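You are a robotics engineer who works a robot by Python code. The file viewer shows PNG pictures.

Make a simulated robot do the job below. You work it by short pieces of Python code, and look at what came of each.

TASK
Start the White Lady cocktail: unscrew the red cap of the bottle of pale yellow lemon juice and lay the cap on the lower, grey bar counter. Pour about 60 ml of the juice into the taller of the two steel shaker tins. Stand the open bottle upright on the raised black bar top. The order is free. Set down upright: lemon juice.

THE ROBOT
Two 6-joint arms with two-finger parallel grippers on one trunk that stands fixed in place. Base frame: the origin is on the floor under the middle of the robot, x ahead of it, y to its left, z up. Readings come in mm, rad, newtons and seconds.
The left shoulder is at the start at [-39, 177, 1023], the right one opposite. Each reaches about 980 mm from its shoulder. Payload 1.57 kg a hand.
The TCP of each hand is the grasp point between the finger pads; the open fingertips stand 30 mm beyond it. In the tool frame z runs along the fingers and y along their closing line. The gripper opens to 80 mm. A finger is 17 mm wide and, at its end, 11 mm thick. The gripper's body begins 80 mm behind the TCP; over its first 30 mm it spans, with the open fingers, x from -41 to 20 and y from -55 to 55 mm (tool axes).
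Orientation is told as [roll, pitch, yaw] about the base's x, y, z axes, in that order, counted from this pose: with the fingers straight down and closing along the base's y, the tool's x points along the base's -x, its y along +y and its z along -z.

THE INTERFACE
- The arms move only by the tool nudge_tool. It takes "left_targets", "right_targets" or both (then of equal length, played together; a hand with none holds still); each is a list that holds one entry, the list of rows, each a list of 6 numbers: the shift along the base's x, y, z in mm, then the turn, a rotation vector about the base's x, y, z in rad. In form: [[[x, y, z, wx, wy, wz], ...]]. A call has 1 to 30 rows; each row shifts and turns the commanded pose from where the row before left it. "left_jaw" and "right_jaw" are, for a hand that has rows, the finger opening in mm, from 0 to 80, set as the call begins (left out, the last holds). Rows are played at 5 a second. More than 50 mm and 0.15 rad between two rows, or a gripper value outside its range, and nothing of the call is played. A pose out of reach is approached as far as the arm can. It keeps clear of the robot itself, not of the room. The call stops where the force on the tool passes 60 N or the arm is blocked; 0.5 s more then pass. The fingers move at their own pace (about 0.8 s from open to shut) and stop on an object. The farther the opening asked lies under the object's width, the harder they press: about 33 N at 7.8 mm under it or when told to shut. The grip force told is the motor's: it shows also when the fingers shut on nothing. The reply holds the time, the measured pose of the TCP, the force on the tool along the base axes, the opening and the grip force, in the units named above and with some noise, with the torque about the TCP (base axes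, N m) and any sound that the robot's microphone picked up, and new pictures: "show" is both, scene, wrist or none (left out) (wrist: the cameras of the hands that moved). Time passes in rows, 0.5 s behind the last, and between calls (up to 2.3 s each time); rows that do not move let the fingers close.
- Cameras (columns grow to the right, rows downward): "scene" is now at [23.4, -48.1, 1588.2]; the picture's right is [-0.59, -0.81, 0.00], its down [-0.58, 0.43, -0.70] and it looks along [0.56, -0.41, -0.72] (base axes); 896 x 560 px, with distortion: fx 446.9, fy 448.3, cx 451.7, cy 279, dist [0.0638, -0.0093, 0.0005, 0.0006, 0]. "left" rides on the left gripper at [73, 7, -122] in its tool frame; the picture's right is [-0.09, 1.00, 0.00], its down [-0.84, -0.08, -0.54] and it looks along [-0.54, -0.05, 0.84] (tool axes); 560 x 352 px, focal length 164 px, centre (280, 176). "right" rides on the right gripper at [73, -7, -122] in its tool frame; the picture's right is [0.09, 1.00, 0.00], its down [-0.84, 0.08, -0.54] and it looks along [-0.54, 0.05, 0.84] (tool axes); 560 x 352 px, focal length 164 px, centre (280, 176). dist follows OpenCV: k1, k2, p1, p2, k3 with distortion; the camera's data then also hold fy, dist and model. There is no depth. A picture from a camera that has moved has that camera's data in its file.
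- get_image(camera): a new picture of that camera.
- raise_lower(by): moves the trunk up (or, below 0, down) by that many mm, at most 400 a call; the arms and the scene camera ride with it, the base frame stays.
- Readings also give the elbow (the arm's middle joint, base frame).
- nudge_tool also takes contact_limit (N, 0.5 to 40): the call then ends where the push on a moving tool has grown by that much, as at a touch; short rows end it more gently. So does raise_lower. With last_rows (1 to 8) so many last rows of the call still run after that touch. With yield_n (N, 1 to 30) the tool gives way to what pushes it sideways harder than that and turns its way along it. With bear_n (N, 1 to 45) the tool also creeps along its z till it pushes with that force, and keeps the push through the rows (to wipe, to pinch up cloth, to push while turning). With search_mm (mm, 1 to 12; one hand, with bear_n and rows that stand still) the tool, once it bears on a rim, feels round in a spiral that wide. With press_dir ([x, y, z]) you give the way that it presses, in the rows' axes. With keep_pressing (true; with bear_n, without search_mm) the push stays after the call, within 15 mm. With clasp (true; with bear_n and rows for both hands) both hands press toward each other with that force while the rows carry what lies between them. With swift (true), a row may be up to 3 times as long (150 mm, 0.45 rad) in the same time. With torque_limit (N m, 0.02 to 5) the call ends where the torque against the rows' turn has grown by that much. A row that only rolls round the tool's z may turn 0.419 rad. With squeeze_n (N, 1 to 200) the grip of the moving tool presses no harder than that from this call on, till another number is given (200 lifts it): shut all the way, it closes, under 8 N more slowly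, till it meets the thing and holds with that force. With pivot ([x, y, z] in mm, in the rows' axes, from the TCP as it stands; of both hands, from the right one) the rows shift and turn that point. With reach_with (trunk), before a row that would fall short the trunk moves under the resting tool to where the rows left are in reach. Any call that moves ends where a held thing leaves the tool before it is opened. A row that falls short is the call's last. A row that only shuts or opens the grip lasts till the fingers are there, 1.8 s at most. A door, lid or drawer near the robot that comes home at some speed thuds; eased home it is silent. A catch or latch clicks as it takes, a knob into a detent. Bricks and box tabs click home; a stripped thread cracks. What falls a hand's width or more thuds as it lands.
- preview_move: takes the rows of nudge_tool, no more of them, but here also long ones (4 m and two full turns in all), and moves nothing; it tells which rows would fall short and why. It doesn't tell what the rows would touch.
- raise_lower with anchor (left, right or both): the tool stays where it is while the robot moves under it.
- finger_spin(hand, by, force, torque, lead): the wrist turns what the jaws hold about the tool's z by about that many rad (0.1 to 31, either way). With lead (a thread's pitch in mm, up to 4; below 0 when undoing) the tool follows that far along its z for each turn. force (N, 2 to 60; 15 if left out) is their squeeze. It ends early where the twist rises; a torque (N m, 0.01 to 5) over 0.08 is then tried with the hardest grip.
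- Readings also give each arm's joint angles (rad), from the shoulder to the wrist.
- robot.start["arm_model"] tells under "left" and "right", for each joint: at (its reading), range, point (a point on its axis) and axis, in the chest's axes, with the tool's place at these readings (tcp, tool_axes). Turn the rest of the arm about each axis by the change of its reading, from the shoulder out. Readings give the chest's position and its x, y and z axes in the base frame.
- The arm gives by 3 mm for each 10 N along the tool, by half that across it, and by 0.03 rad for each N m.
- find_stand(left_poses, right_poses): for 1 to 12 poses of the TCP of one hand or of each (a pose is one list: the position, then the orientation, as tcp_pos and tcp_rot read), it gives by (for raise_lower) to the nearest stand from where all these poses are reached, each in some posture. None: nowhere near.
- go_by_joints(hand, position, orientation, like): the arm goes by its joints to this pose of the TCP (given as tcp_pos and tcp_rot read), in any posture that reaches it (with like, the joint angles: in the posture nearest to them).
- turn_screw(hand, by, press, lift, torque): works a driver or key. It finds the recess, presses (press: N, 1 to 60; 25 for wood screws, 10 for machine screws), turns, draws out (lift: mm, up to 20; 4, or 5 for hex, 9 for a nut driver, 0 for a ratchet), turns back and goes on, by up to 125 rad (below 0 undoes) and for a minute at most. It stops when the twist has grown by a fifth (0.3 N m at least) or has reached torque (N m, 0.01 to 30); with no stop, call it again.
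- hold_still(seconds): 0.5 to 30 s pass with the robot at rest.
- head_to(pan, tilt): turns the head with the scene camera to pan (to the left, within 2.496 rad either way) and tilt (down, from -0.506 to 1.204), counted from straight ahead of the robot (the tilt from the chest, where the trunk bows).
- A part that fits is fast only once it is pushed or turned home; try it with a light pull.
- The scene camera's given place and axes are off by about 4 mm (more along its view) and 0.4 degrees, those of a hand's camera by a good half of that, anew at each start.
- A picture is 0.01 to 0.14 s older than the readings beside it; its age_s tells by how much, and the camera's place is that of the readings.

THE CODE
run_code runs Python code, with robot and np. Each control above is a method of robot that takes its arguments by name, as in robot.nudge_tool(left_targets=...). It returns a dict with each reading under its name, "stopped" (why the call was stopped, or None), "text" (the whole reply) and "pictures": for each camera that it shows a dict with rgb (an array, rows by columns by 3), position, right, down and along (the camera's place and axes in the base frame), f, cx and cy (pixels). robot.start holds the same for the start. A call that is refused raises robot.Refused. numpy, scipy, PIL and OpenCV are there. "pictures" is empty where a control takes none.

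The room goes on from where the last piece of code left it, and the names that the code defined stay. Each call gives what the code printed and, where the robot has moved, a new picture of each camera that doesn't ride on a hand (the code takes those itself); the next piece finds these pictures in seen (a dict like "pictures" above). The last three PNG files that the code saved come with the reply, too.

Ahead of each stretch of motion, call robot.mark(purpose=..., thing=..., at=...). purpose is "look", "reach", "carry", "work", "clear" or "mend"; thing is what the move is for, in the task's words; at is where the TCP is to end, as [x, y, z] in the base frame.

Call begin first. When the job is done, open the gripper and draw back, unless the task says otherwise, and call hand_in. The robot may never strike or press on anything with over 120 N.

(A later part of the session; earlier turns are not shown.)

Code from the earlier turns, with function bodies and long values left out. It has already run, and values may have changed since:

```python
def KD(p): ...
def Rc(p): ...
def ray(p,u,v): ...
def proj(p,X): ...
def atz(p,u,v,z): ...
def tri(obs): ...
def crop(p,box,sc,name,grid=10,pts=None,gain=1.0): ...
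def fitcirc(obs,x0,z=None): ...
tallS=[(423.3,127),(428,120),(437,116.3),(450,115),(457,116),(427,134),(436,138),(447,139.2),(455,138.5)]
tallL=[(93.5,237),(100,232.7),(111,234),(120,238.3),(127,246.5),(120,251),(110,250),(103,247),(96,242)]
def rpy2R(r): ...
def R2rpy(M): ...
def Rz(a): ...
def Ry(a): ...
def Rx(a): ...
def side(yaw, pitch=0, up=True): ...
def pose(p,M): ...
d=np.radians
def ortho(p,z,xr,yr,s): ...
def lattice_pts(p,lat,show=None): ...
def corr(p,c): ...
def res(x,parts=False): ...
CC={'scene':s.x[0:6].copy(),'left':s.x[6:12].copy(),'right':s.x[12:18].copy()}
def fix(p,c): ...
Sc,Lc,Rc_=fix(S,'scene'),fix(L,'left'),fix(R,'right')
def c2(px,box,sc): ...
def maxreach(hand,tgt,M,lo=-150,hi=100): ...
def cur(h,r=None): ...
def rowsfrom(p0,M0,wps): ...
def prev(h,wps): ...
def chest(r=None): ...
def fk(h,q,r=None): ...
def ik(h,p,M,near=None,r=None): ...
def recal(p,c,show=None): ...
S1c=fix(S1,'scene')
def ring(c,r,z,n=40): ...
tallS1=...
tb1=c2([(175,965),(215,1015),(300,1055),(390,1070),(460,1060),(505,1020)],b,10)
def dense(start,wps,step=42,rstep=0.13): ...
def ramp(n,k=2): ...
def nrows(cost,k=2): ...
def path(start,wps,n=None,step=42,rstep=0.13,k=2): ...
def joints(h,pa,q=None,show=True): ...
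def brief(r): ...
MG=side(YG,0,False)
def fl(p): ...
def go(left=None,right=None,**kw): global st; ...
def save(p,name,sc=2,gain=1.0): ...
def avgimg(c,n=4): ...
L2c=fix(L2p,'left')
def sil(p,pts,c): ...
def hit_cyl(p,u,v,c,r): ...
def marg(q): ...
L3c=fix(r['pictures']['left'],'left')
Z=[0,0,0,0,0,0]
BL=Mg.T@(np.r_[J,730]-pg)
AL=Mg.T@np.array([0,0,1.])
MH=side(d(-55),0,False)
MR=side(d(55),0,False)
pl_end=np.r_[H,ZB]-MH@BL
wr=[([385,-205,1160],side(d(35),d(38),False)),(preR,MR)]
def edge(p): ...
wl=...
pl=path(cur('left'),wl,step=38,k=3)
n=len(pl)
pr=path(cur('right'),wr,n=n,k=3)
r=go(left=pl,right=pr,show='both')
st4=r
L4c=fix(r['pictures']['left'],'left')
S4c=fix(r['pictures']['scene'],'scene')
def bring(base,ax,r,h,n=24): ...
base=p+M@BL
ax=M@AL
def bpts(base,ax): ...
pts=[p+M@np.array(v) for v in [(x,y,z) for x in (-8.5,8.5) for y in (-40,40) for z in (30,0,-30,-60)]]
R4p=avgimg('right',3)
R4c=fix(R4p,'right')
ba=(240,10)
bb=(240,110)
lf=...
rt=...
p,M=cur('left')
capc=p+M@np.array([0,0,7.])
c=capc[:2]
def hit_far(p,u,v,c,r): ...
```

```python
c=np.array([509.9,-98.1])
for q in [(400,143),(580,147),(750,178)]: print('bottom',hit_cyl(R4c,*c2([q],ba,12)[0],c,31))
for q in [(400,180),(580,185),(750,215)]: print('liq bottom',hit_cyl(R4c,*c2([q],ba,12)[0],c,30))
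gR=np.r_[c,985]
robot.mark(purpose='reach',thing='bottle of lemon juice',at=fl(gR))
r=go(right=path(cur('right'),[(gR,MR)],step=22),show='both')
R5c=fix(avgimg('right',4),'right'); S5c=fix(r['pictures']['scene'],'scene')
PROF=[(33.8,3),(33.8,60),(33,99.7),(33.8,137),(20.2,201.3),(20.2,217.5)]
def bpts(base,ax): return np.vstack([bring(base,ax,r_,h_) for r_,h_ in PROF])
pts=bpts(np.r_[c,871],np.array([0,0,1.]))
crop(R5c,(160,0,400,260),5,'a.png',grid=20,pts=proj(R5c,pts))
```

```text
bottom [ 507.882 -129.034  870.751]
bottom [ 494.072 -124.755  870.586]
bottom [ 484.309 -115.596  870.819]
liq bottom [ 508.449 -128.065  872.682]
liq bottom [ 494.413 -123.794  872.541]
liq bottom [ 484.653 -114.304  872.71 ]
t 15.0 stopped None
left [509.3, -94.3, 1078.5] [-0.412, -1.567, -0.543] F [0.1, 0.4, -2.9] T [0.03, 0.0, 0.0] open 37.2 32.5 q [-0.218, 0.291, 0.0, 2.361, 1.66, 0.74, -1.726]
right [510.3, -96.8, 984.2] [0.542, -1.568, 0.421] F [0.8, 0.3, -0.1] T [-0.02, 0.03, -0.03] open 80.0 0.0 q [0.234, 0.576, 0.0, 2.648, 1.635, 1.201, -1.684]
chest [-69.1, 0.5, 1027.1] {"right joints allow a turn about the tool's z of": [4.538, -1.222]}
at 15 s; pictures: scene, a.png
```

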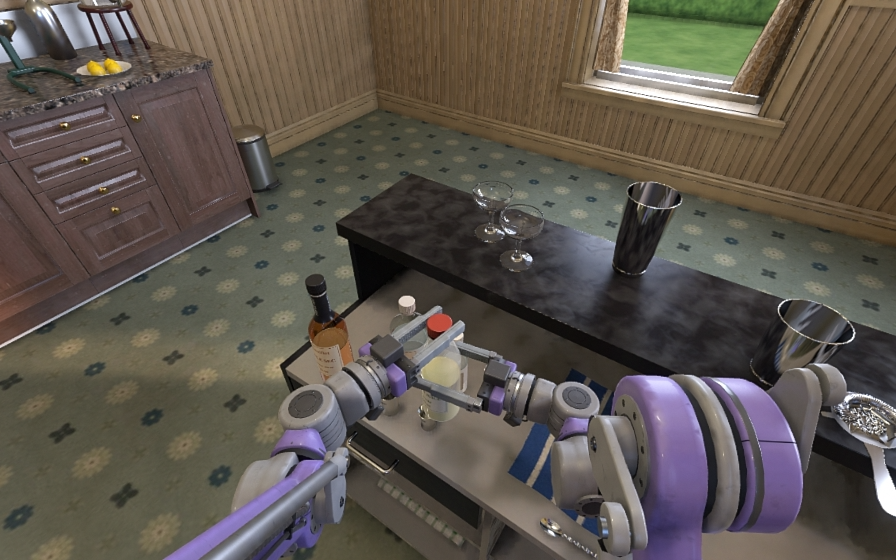

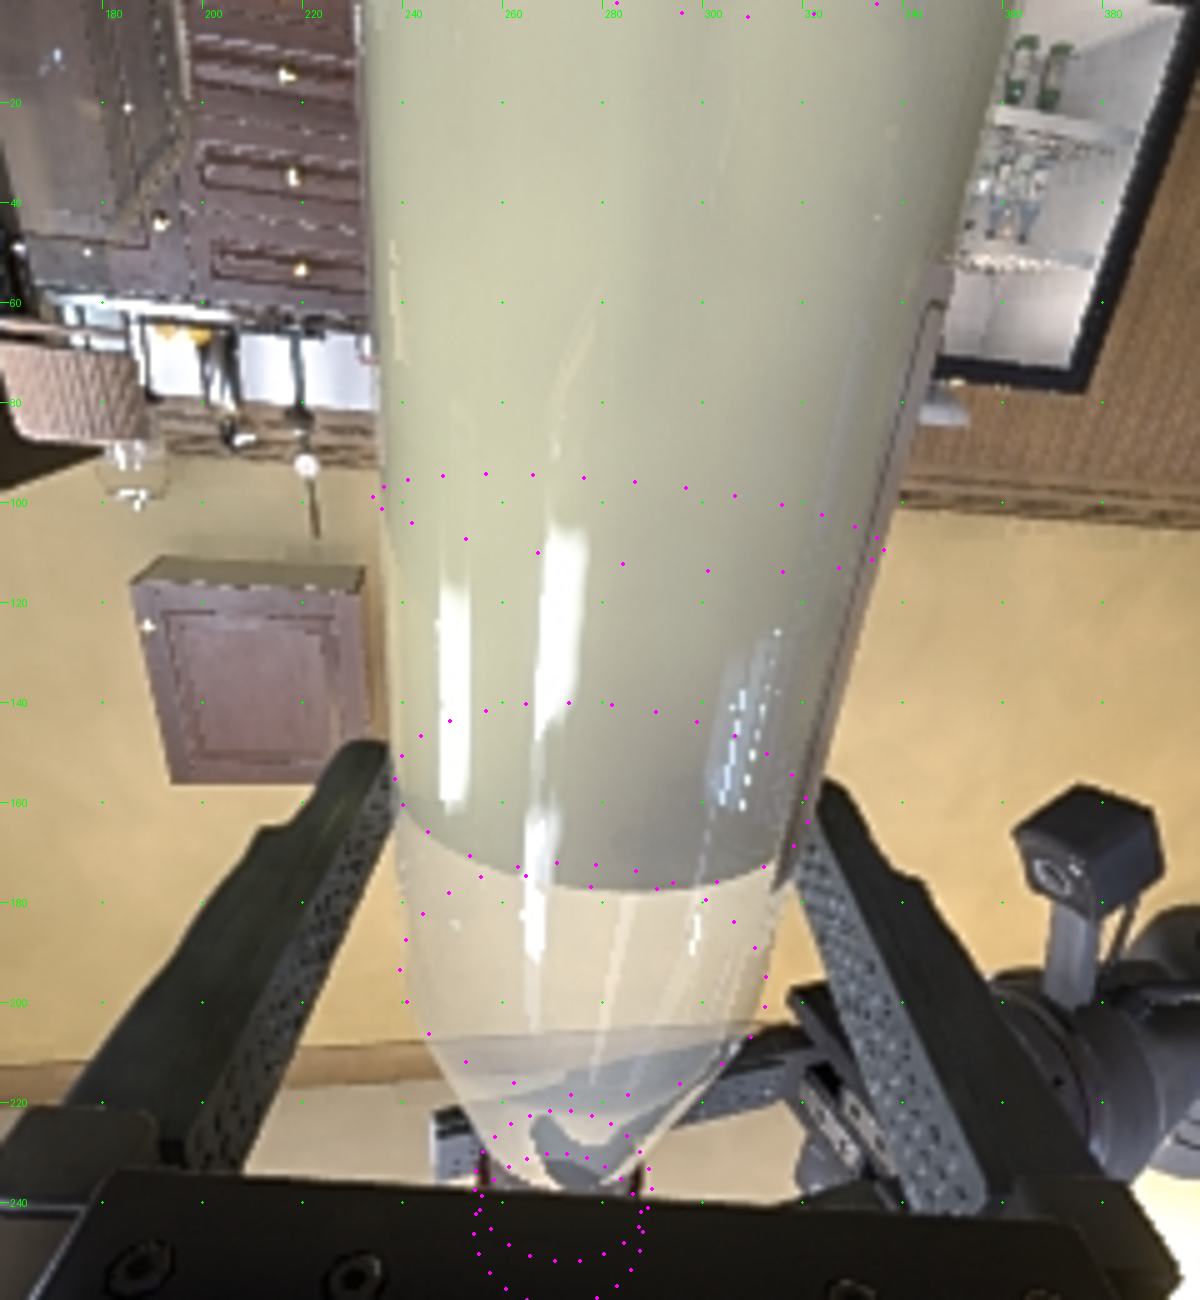

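```python
st=robot.nudge_tool(right_targets=[[Z]],right_jaw=56); brief(st)
p,M=cur('left')
R6c=fix(avgimg('right',4),'right'); L6c=fix(avgimg('left',4),'left'); st6=st
p4,M4=cur('left',st4)
pts=[p4+M4@np.array(v) for v in [(x,y,z) for x in (-8.5,8.5) for y in (-18.6,18.6,-29.6) for z in (30,)]]
crop(R4c,(240,160,330,215),12,'a.png',pts=proj(R4c,pts))
capc=p+M@np.array([0,0,5.5]); print(capc)
pts=np.vstack([ring(capc,20.2,1072,24),ring(capc,20.2,1088.2,24)])
crop(L6c,(230,125,330,205),10,'b.png',pts=proj(L6c,pts),gain=1.4)
```

```text
t 15.5 stopped None
left [509.3, -94.3, 1078.5] [-0.328, -1.565, -0.627] F [0.2, -0.2, -3.5] T [-0.02, -0.01, -0.02] open 37.2 32.2 q [-0.218, 0.291, 0.0, 2.361, 1.66, 0.74, -1.726]
right [510.5, -96.8, 984.0] [-1.605, -1.566, 2.57] F [0.7, 0.3, 0.6] T [0.02, 0.0, 0.01] open 67.5 33.0 q [0.234, 0.579, 0.0, 2.649, 1.639, 1.201, -1.691]
chest [-69.1, 0.5, 1027.1] {'left_mean force': [-0.15, 0.22, -4.14], 'right_mean force': [-0.07, -0.01, -0.33], "right joints allow a turn about the tool's z of": [4.538, -1.222]}
[ 512.477  -98.79  1078.47 ]
at 16 s; pictures: scene, a.png, b.png
```

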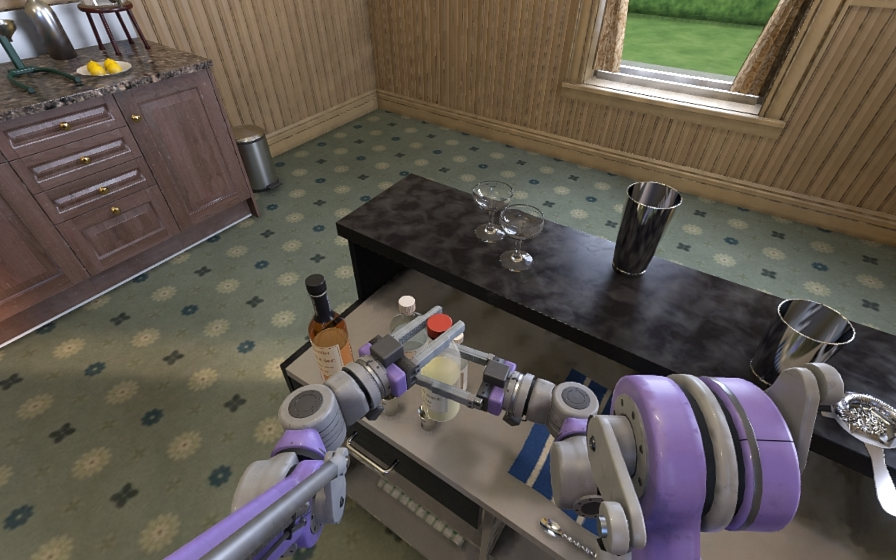

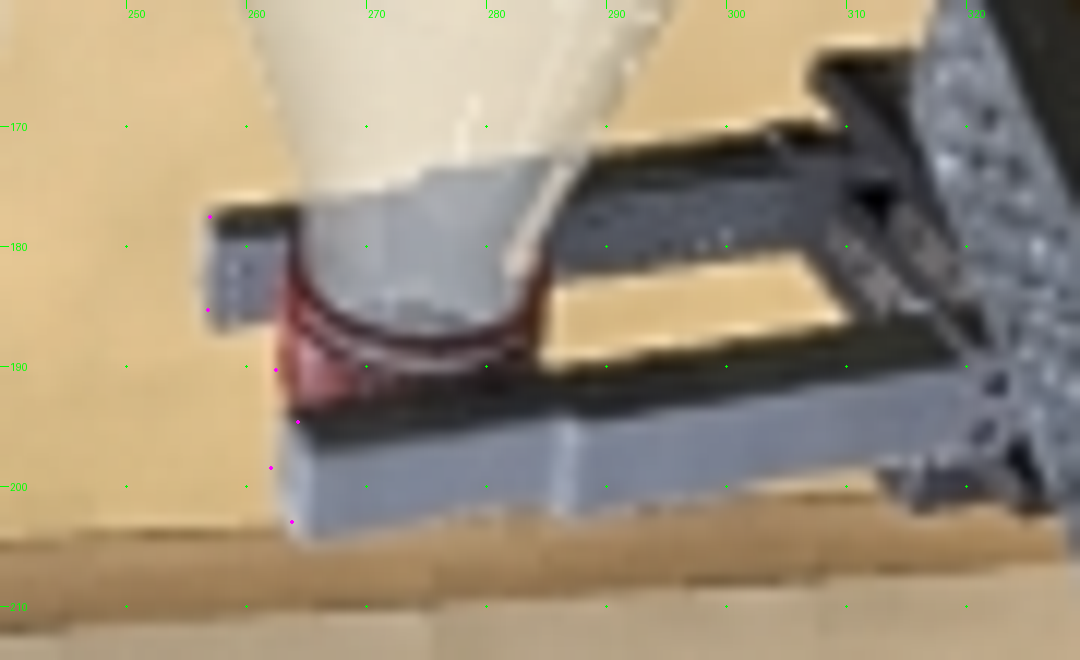

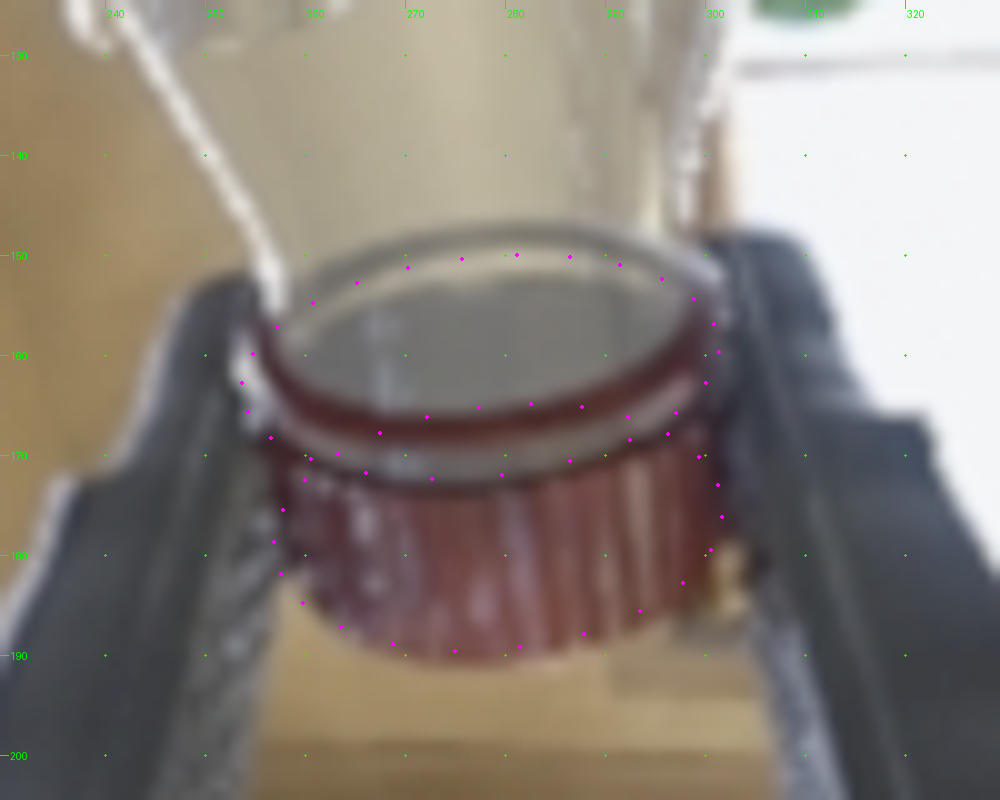

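```python
p,M=cur('left'); capc=p+M@np.array([0,0,4.5])
MT=side(d(-55),d(90),False); top=np.r_[capc[:2],1103.5]
Mm=side(d(-55),d(45),False)
pa=[(p,M)]+path((p,M),[(np.r_[capc[:2],1083]-Mm[:,2]*14,Mm),(top,MT)],rstep=0.14)
joints('left',pa)
t=robot.preview_move(left_targets=[rowsfrom(p,M,pa)])['text']; print(t)
if t.startswith('every'):
    robot.mark(purpose='reach',thing='red cap',at=fl(top))
    r=go(left=pa,left_jaw=58,show='both'); st7=r
    L7c=fix(avgimg('left',4),'left'); S7c=fix(r['pictures']['scene'],'scene'); R7c=fix(avgimg('right',4),'right')
    pts=np.vstack([ring(capc,20.2,1071.5,24),ring(capc,20.2,1088.3,24)])
    crop(L7c,(220,110,340,210),9,'a.png',pts=proj(L7c,pts),gain=1.2)
    crop(S7c,(380,250,520,430),6,'b.png',pts=proj(S7c,pts))
```

```text
[ 509.  -94. 1078.] [-0.22  0.3   0.    2.36  1.66  0.74 -1.72] 339
[ 509.  -94. 1079.] [-0.22  0.27  0.    2.33  1.59  0.74 -1.68] 341
[ 508.  -93. 1081.] [-0.22  0.22  0.    2.26  1.46  0.73 -1.58] 346
[ 507.  -92. 1084.] [-0.23  0.16  0.    2.15  1.27  0.73 -1.43] 359
[ 507.  -91. 1086.] [-0.24  0.12  0.    2.05  1.07  0.75 -1.28] 377
[ 506.  -90. 1088.] [-0.26  0.1   0.    1.95  0.88  0.78 -1.14] 397
[ 506.  -90. 1091.] [-0.29  0.1   0.    1.86  0.71  0.82 -1.01] 421
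[ 506.  -90. 1093.] [-0.32  0.12  0.    1.78  0.55  0.88 -0.88] 445
[ 506.  -90. 1095.] [-0.35  0.15  0.    1.71  0.4   0.96 -0.78] 471
[ 507.  -91. 1097.] [-0.38  0.2   0.    1.63  0.28  1.04 -0.69] 498
[ 508.  -92. 1099.] [-0.41  0.26  0.    1.57  0.18  1.14 -0.61] 525
[ 509.  -94. 1100.] [-0.44  0.34  0.    1.5   0.09  1.25 -0.55] 551
[ 510.  -96. 1102.] [-0.47  0.43  0.    1.44  0.01  1.36 -0.5 ] 577
[ 511.  -97. 1103.] [-0.48  0.49  0.    1.4  -0.03  1.43 -0.48] 594
[ 512.  -98. 1104.] [-0.49  0.53  0.    1.37 -0.05  1.47 -0.47] 602
every row is in reach
t 19.4 stopped None
left [510.6, -98.5, 1105.6] [-0.003, 0.001, -0.958] F [0.0, 0.3, -0.7] T [0.01, 0.01, 0.0] open 58.2 0.1 q [-0.492, 0.525, 0.0, 1.365, -0.051, 1.473, -0.464]
right [510.2, -96.8, 983.9] [-1.581, -1.566, 2.543] F [0.0, 0.0, -0.8] T [0.03, 0.0, 0.0] open 67.5 33.2 q [0.234, 0.578, 0.0, 2.651, 1.639, 1.201, -1.693]
chest [-69.0, 0.4, 1027.1] {"left joints allow a turn about the tool's z of": [2.443, -3.491]}
at 19 s; pictures: scene, a.png, b.png
```

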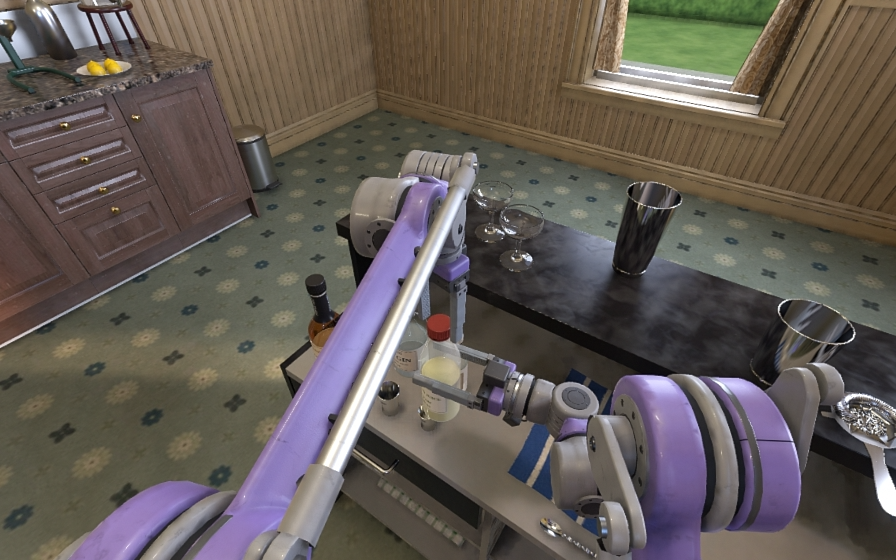

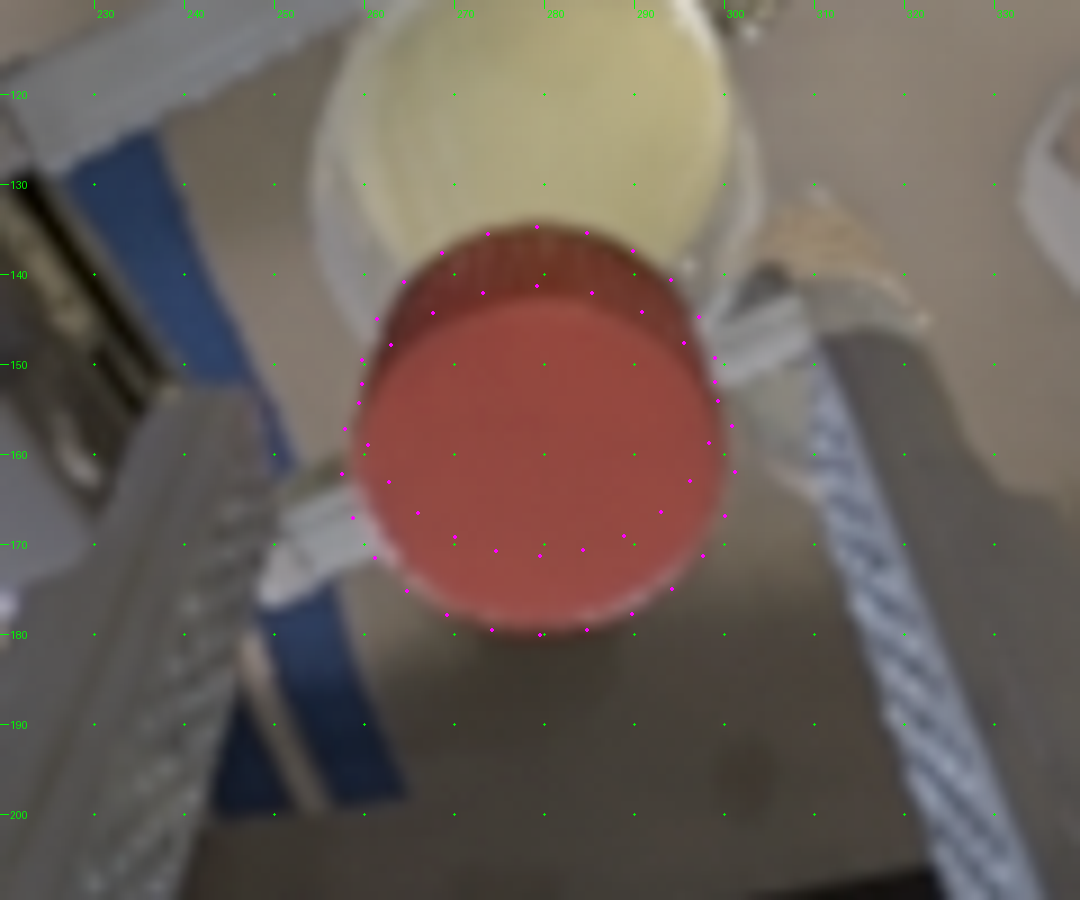

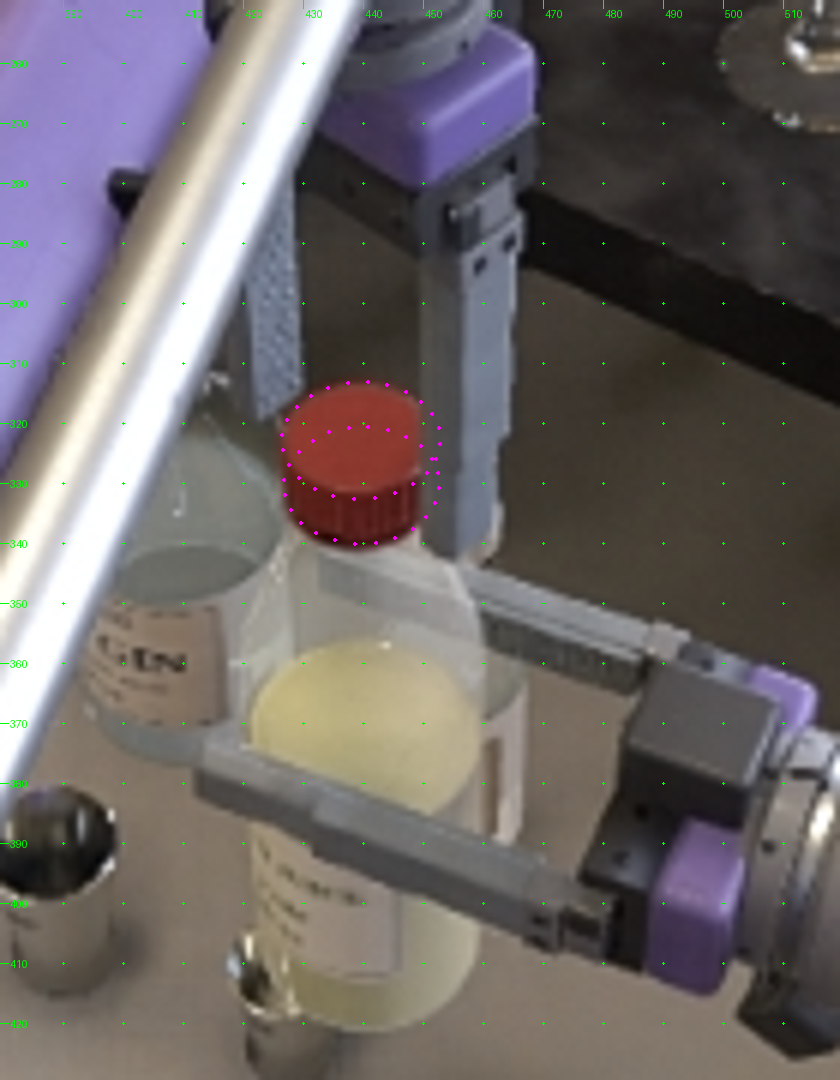

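```python
robot.mark(purpose='work',thing='red cap',at=[511.9,-98,1107])
st=robot.nudge_tool(left_targets=[[[1.2,0.5,-2.4,0,0,0]]],left_jaw=48); brief(st)
st=robot.finger_spin(hand='left',by=-9.5,force=33,torque=1.5,lead=-3); brief(st); print(st['text'][-600:])
L8c=fix(avgimg('left',2),'left'); S8c=fix(avgimg('scene',2),'scene'); R8c=fix(avgimg('right',2),'right')
crop(L8c,(200,80,360,230),6,'a.png',grid=0,gain=1.2)
crop(S8c,(380,250,520,430),6,'b.png',grid=0)
crop(R8c,(160,0,400,260),4,'c.png',grid=0)
```

```text
t 20.2 stopped None
left [512.5, -97.3, 1103.6] [-0.003, 0.001, -0.958] F [0.6, 0.5, 0.1] T [0.03, 0.02, 0.02] open 48.2 0.1 q [-0.489, 0.527, 0.0, 1.374, -0.051, 1.473, -0.468]
right [510.0, -96.7, 983.9] [-1.585, -1.566, 2.548] F [0.5, 0.0, -0.1] T [0.0, 0.02, 0.01] open 67.5 33.4 q [0.234, 0.578, 0.0, 2.651, 1.639, 1.201, -1.693]
chest [-69.2, 0.5, 1027.1] {"left joints allow a turn about the tool's z of": [2.443, -3.491]}
t 33.0 stopped it has come off its thread and is still held
left [511.8, -97.4, 1109.1] [0.015, -0.001, 2.179] F [0.7, 0.8, -0.3] T [-0.01, 0.02, 0.03] open 37.0 32.9 q [-0.485, 0.532, 0.0, 1.346, -0.038, 1.48, 2.665]
right [510.1, -96.7, 983.9] [-1.786, -1.569, 2.745] F [-0.4, 0.2, -0.3] T [0.02, -0.01, 0.01] open 67.4 33.4 q [0.234, 0.578, 0.0, 2.651, 1.639, 1.197, -1.689]
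chest [-69.1, 0.5, 1027.1] {'fingers rolled': -6.283, 'strokes': 3}
ow: [146.8, 94.6, 1299.2]
right_tcp_pos: [510.1, -96.7, 983.9]
right_tcp_rot: [-1.786, -1.569, 2.745]
right_force: [-0.4, 0.2, -0.3]
right_wrist_torque: [0.02, -0.01, 0.01]
right_opening: 67.4
right_grip_force: 33.4
right_joint angles: [0.234, 0.578, 0.0, 2.651, 1.639, 1.197, -1.689]
right_elbow: [174.8, -219.5, 1288.8]
trunk travel left (down, up): [-303.0, 25.0]
chest position: [-69.1, 0.5, 1027.1]
chest axes: [[0.9938, 0.0, -0.1109], [0.0, 1.0, 0.0], [0.1109, 0.0, 0.9938]]
head pan, tilt: [-0.199, 0.719]
fingers rolled: -6.283
strokes: 3
stopped: it has come off its thread and is still held
at 33 s; pictures: scene, a.png, b.png, c.png
```

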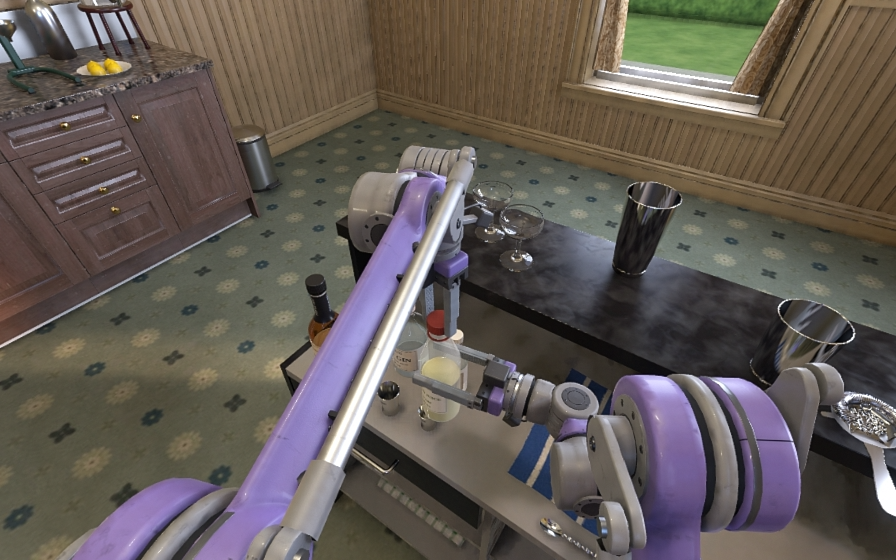

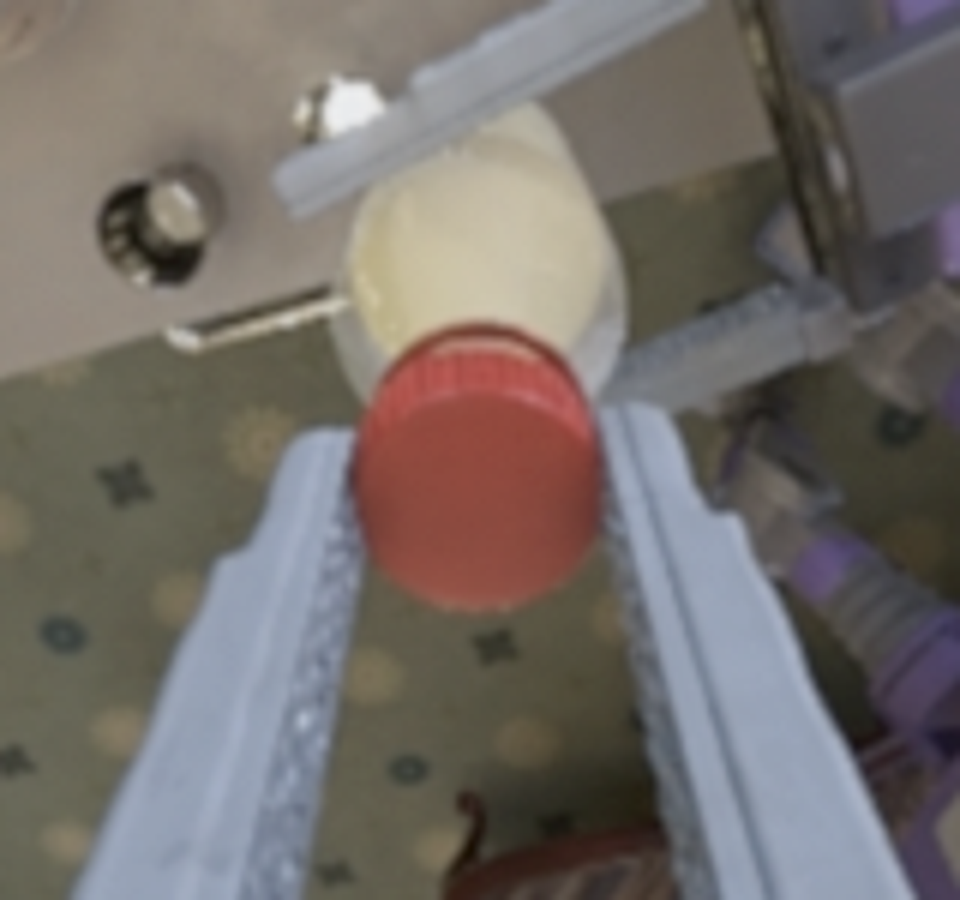

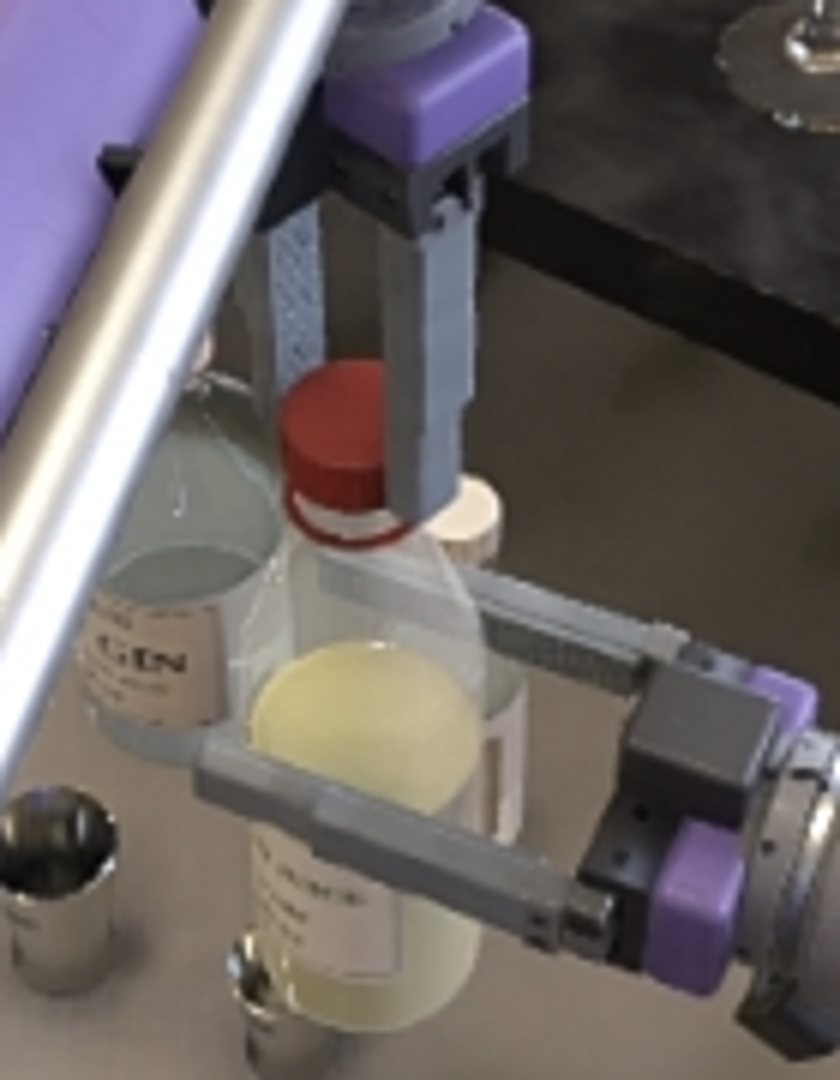

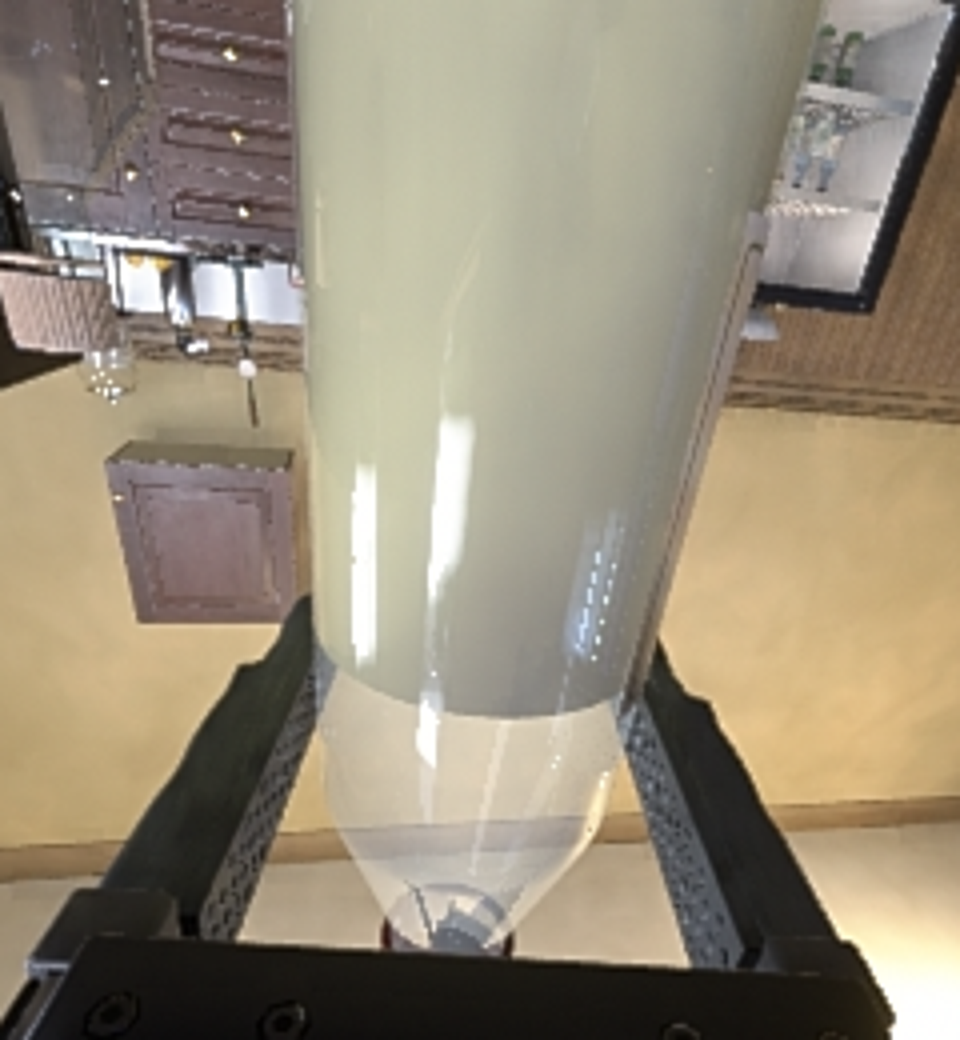

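```python
TIN=np.array([680,-522.])
pts=np.vstack([ring(TIN,46,1166,24),ring(TIN,33,1000,16)])
crop(L6c,(200,40,380,150),8,'a.png',pts=proj(L6c,pts))
ee=np.array([[558,-327,1000]])+np.outer(np.linspace(-300,560,30),[0.702,0.712,0])
crop(L3c,(0,90,340,210),5,'b.png',pts=proj(L3c,np.vstack([ee,ee-[0,0,35]])),gain=1.5)
crop(L7c,(0,0,560,260),3,'c.png',grid=0,pts=proj(L7c,np.vstack([pts,ee[:22]])),gain=1.2)
```

```text
at 33 s; pictures: a.png, b.png, c.png
```

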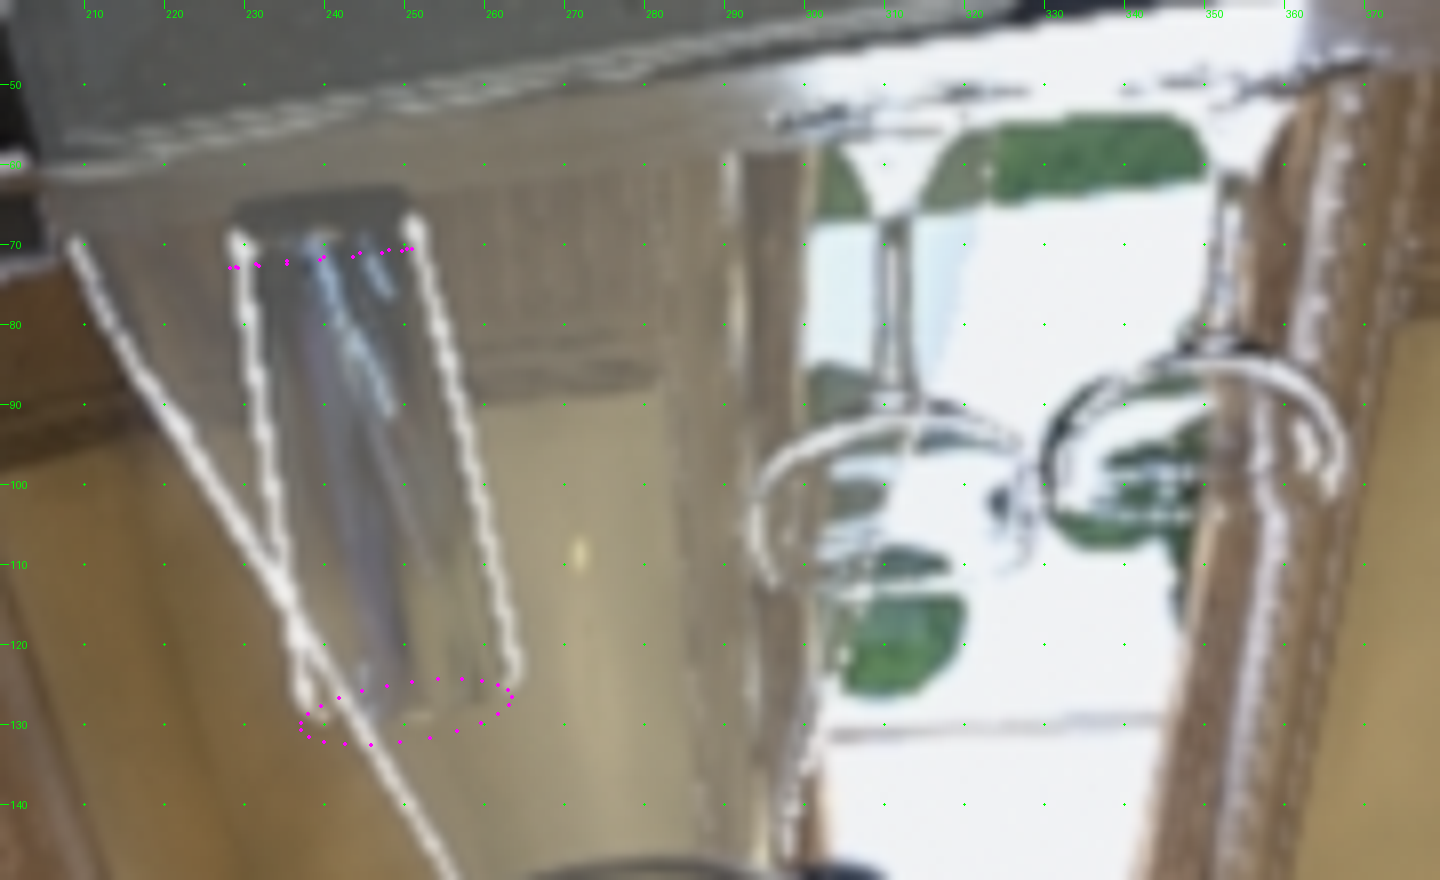

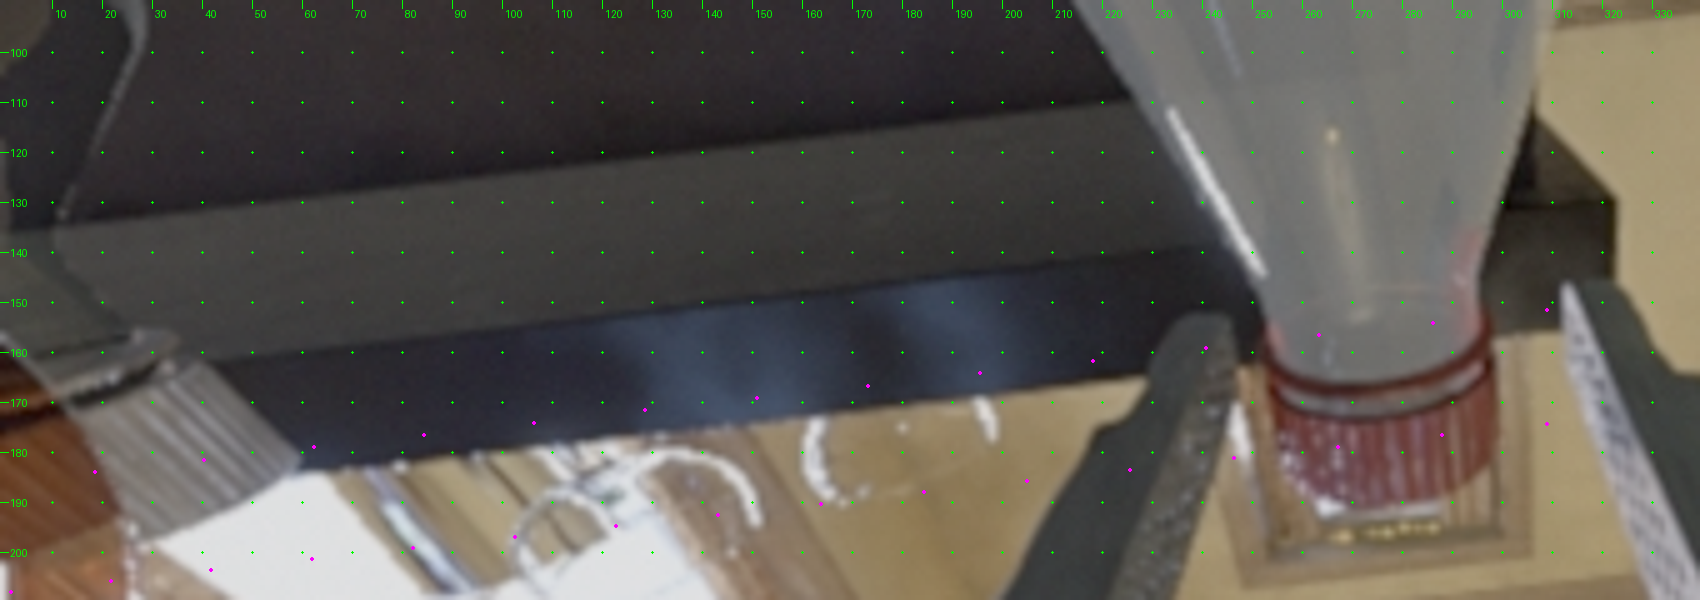

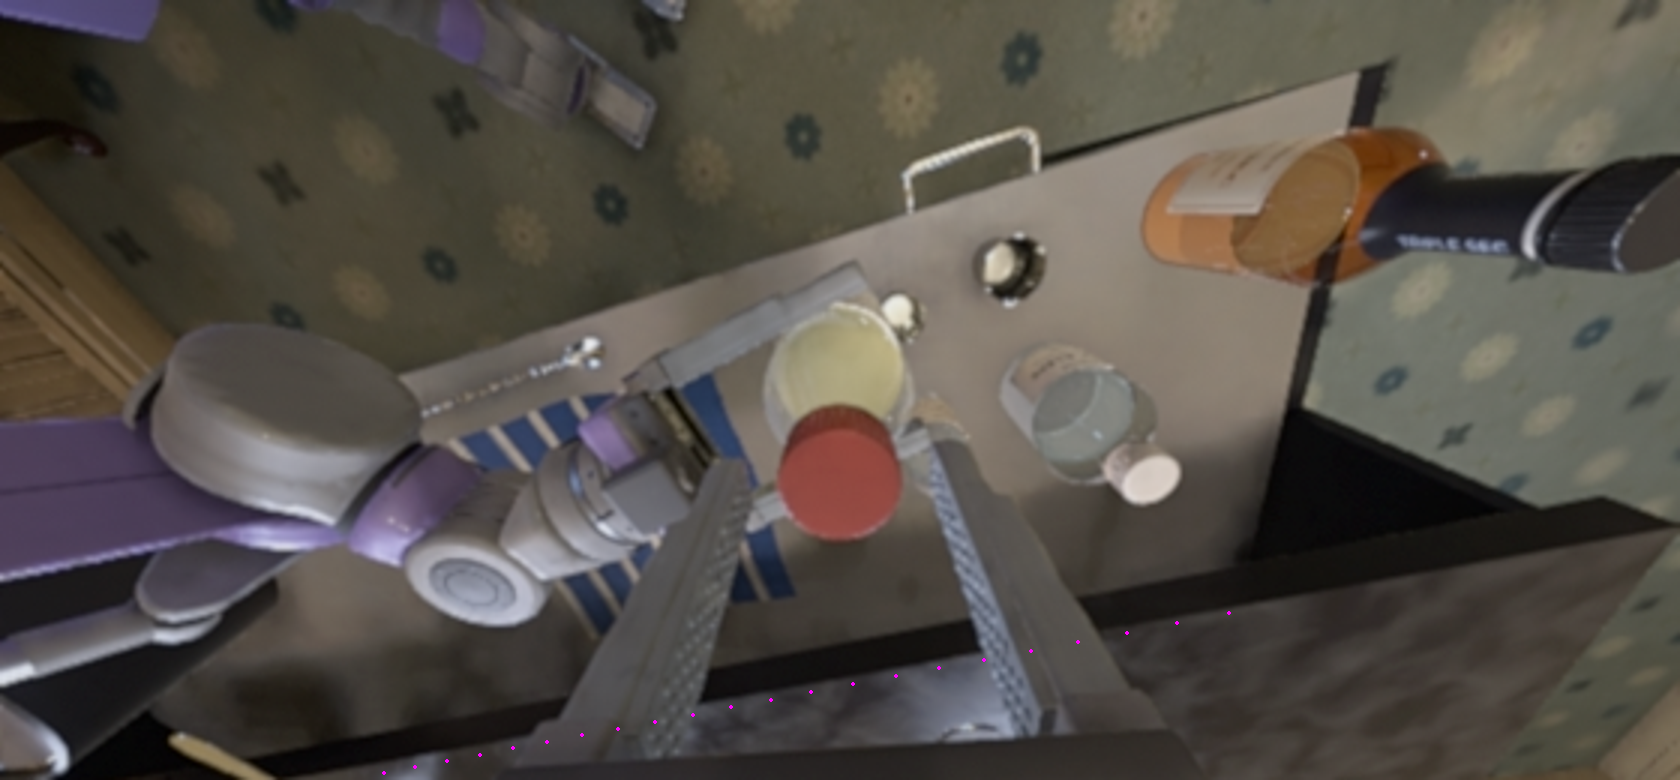

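```python
print('corner',tri([(Sc,115.5,236.2),(L2c,*c2([(900,1148)],(200,0),9)[0]),(L7c,*c2([(1668,524)],(0,0),3)[0]),(Lc,295.8,238.7)]))
ba=(200,40)
print('tin base',tri([(S1c,*proj(S1c,[677.3,-520.2,1000])[0]),(L6c,*c2([(322,213)],ba,8)[0])]))
print('tin rim',tri([(S1c,*proj(S1c,[689.8,-529.6,1160])[0]),(L6c,*c2([(411,697)],ba,8)[0])]))
print(fitcirc([(S1c,tallS1),(Sc,tallS),(Lc,tallL),(L6c,c2([(415,717),(320,720),(490,705)],ba,8))],[680,-520,47.,1170]))
print('coupe2',tri([(Sc,342,222.7),(L6c,*c2([(880,112)],ba,8)[0])]), 'coupe1',tri([(Sc,307,202),(L6c,*c2([(1240,80)],ba,8)[0])]))
print('coupe2 rim',tri([(Sc,334,178),(L6c,*c2([(898,575)],ba,8)[0])]))
for z in (980,985,990): print('base',z,fitcirc([(S1c,tb1)],[680,-520,33.],z=z), atz(Sc,115.5,236.2,z),atz(Sc,400,268,z))
print('counter corner',tri([(Sc,111,420.5),(L7c,*c2([(1358,72)],(0,0),3)[0])]),tri([(Sc,427.3,308),(L7c,*c2([(793,597)],(0,0),3)[0])]))
```

```text
corner (array([981.2,  72.3, 978.5]), [2.3, 1.1, 1.2, 2.7])
tin base (array([ 689. , -531. ,  986.9]), [1.7, 1.7])
tin rim (array([ 685.4, -526.4, 1162.6]), [0.3, 0.3])
(array([ 674.3, -516.2,   45.2, 1170.3]), np.float64(0.86))
coupe2 (array([ 754.3, -306.9,  984.8]), [3.0, 3.0]) coupe1 (array([ 866.8, -277.3,  983.7]), [1.7, 1.7])
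coupe2 rim (array([ 752.9, -304.6, 1099. ]), [3.7, 3.7])
base 980 (array([ 698.7, -537.1,   34.3]), np.float64(0.11)) [981.11   74.141 980.   ] [ 576.003 -336.165  980.   ]
base 985 (array([ 693.3, -532.9,   34. ]), np.float64(0.11)) [973.207  73.072 985.   ] [ 571.453 -333.839  985.   ]
base 990 (array([ 688. , -528.6,   33.7]), np.float64(0.11)) [965.304  72.003 990.   ] [ 566.902 -331.512  990.   ]
counter corner (array([769.9, 231.3, 729.8]), [0.5, 0.5]) (array([ 630.7, -425.9,  744.9]), [1.4, 1.4])
at 33 s; pictures: none, as the robot has not moved
```

```python
TIN=np.array([690,-530.]); RIM=1159; BAR=982; CNT=733
def edge(p): return (p[0]-575)*(-0.711)+(p[1]+336)*0.703
CAPXY=np.array([495,-158.])
robot.mark(purpose='carry',thing='red cap',at=[495,-158,766])
st=robot.nudge_tool(left_targets=[[[0,0,5,0,0,0],[0,0,10,0,0,0],[0,0,11,0,0,0]]]); brief(st)
S9c=fix(avgimg('scene',4),'scene'); L9c=fix(avgimg('left',3),'left'); st9=st
crop(S9c,(400,270,480,370),10,'a.png',grid=10)
crop(L9c,(230,100,330,200),9,'b.png',grid=10)
BR=np.array([113.5,0,-1.0])
def spheres(h,p,M,q,bottle=False):
    f=fk(h,q); o=[]
    for v,r_ in [((0,28,20),16),((0,-28,20),16),((0,30,-15),18),((0,-30,-15),18),((0,30,-50),18),((0,-30,-50),18),((-8,0,-100),52),((0,0,-140),42),((0,0,-180),42),((82,0,-135),30),((0,0,-220),65)]:
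        v=np.array(v,float)
        if bottle and abs(v[1])>1: v[1]*=1.4
        o.append((p+M@v,r_))
    o.append((f['p4'],70))
    for t in (.25,.5,.75,1): o.append((f['p4']*(1-t)+f['el']*t,55))
    if bottle:
        for h_,r_ in [(20,40),(60,37),(100,37),(135,35),(170,26),(205,22)]: o.append((p+M@(BR-[h_,0,0]),r_))
    elif h=='left': o.append((p+M@np.array([0,0,15.]),22))
    return o
def gap(a,b): return min(np.linalg.norm(p-q)-r1-r2 for p,r1 in a for q,r2 in b)
PSI=d(15); MP=side(PSI,0,False)
wr=[([478,-185,1000],side(d(47),0,False)),([490,-275,1095],side(d(32),0,False)),([550,-335,1150],side(d(21),0,False)),([622,-378,1160],MP)]
pr=path(cur('right'),wr,step=34,k=3)
MC=side(d(70),d(90),False)
wl=[([505,-105,1000],side(d(102),d(90),False)),(np.r_[CAPXY+[0,5],850],side(d(75),d(90),False)),(np.r_[CAPXY,780],MC)]
pl=path(cur('left'),wl,k=2)
pl=[cur('left')]*6+pl
n=max(len(pl),len(pr)); pr=pr+[pr[-1]]*(n-len(pr)); pl=pl+[pl[-1]]*(n-len(pl))
ql=joints('left',pl,show=False); qr=joints('right',pr,show=False)
def barclear(sp): return min(np.hypot(max(edge(p),0),max(p[2]-BAR,BAR-35-p[2],0))-r_ for p,r_ in sp)
for i in range(n):
    a=spheres('left',*pl[i],ql[i]); b_=spheres('right',*pr[i],qr[i],True)
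    print(pl[i][0].round(),pr[i][0].round(),'gap',round(gap(a,b_)),'bar',round(barclear(a)),round(barclear(b_)),ql[i].round(2),qr[i].round(2))
print(robot.preview_move(left_targets=[rowsfrom(*cur('left'),pl)],right_targets=[rowsfrom(*cur('right'),pr)])['text'])
```

```text
t 34.1 stopped None
left [512.6, -96.8, 1135.0] [0.015, -0.001, 2.179] F [-0.3, 0.0, -1.1] T [0.0, 0.01, -0.01] open 37.0 32.5 q [-0.487, 0.552, 0.0, 1.248, -0.038, 1.48, 2.667]
right [510.1, -96.8, 983.8] [-1.766, -1.57, 2.726] F [0.5, 0.3, -0.2] T [-0.01, 0.03, -0.01] open 67.4 33.1 q [0.234, 0.579, 0.0, 2.653, 1.639, 1.197, -1.689]
chest [-69.1, 0.4, 1027.1] {"left joints allow a turn about the tool's z of": [5.585, -0.349]}
[ 513.  -97. 1135.] [ 506. -104.  984.] gap 2 bar 230 112 [-0.49  0.56  0.    1.25 -0.04  1.48  2.67] [ 0.25  0.58  0.    2.66  1.64  1.2  -1.69]
[ 513.  -97. 1135.] [ 499. -118.  985.] gap 3 bar 230 111 [-0.49  0.56  0.    1.25 -0.04  1.48  2.67] [ 0.28  0.57  0.    2.68  1.64  1.22 -1.69]
[ 513.  -97. 1135.] [ 489. -140.  988.] gap 7 bar 230 110 [-0.49  0.56  0.    1.25 -0.04  1.48  2.67] [ 0.33  0.55  0.    2.69  1.64  1.24 -1.68]
[ 513.  -97. 1135.] [ 480. -170.  995.] gap 27 bar 230 107 [-0.49  0.56  0.    1.25 -0.04  1.48  2.67] [ 0.4   0.52  0.    2.69  1.65  1.26 -1.68]
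[ 513.  -97. 1135.] [ 478. -199. 1007.] gap 51 bar 230 103 [-0.49  0.56  0.    1.25 -0.04  1.48  2.67] [ 0.46  0.48  0.    2.66  1.65  1.25 -1.68]
[ 513.  -97. 1135.] [ 480. -222. 1029.] gap 73 bar 230 98 [-0.49  0.56  0.    1.25 -0.04  1.48  2.67] [ 0.5   0.41  0.    2.59  1.66  1.23 -1.67]
[ 512.  -97. 1121.] [ 483. -242. 1054.] gap 68 bar 223 92 [-0.49  0.54  0.    1.31 -0.04  1.48  2.63] [ 0.53  0.33  0.    2.51  1.66  1.2  -1.67]
[ 510.  -98. 1094.] [ 487. -261. 1080.] gap 74 bar 209 75 [-0.49  0.52  0.    1.4  -0.05  1.48  2.55] [ 0.56  0.26  0.    2.42  1.67  1.16 -1.67]
[ 508. -100. 1053.] [ 493. -283. 1103.] gap 64 bar 192 60 [-0.49  0.52  0.    1.54 -0.05  1.47  2.43] [ 0.58  0.2   0.    2.34  1.68  1.12 -1.67]
[ 506. -104. 1012.] [ 509. -302. 1123.] gap 34 bar 182 46 [-0.5   0.53  0.    1.66 -0.05  1.47  2.32] [ 0.59  0.18  0.    2.25  1.68  1.06 -1.68]
[ 503. -111.  973.] [ 529. -319. 1140.] gap 46 bar 162 39 [-0.5   0.56  0.    1.77 -0.05  1.47  2.2 ] [ 0.58  0.18  0.    2.18  1.69  1.   -1.68]
[ 500. -124.  937.] [ 553. -338. 1151.] gap 73 bar 141 37 [-0.52  0.61  0.    1.85 -0.06  1.47  2.09] [ 0.57  0.21  0.    2.12  1.7   0.94 -1.69]
[ 497. -139.  901.] [ 580. -355. 1156.] gap 96 bar 124 41 [-0.54  0.67  0.    1.93 -0.06  1.48  1.98] [ 0.56  0.26  0.    2.08  1.71  0.88 -1.69]
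[ 495. -151.  862.] [ 601. -367. 1159.] gap 127 bar 115 44 [-0.56  0.74  0.    2.01 -0.06  1.48  1.89] [ 0.55  0.3   0.    2.05  1.71  0.84 -1.7 ]
[ 495. -156.  821.] [ 615. -374. 1160.] gap 145 bar 116 44 [-0.56  0.82  0.    2.09 -0.06  1.48  1.83] [ 0.54  0.33  0.    2.03  1.72  0.82 -1.7 ]
[ 495. -158.  794.] [ 622. -378. 1160.] gap 154 bar 118 44 [-0.56  0.87  0.    2.14 -0.06  1.48  1.8 ] [ 0.54  0.35  0.    2.02  1.72  0.81 -1.7 ]
[ 495. -158.  780.] [ 622. -378. 1160.] gap 157 bar 118 44 [-0.56  0.9   0.    2.17 -0.06  1.48  1.79] [ 0.54  0.35  0.    2.02  1.72  0.81 -1.7 ]
every row is in reach
at 34 s; pictures: scene, a.png, b.png
```

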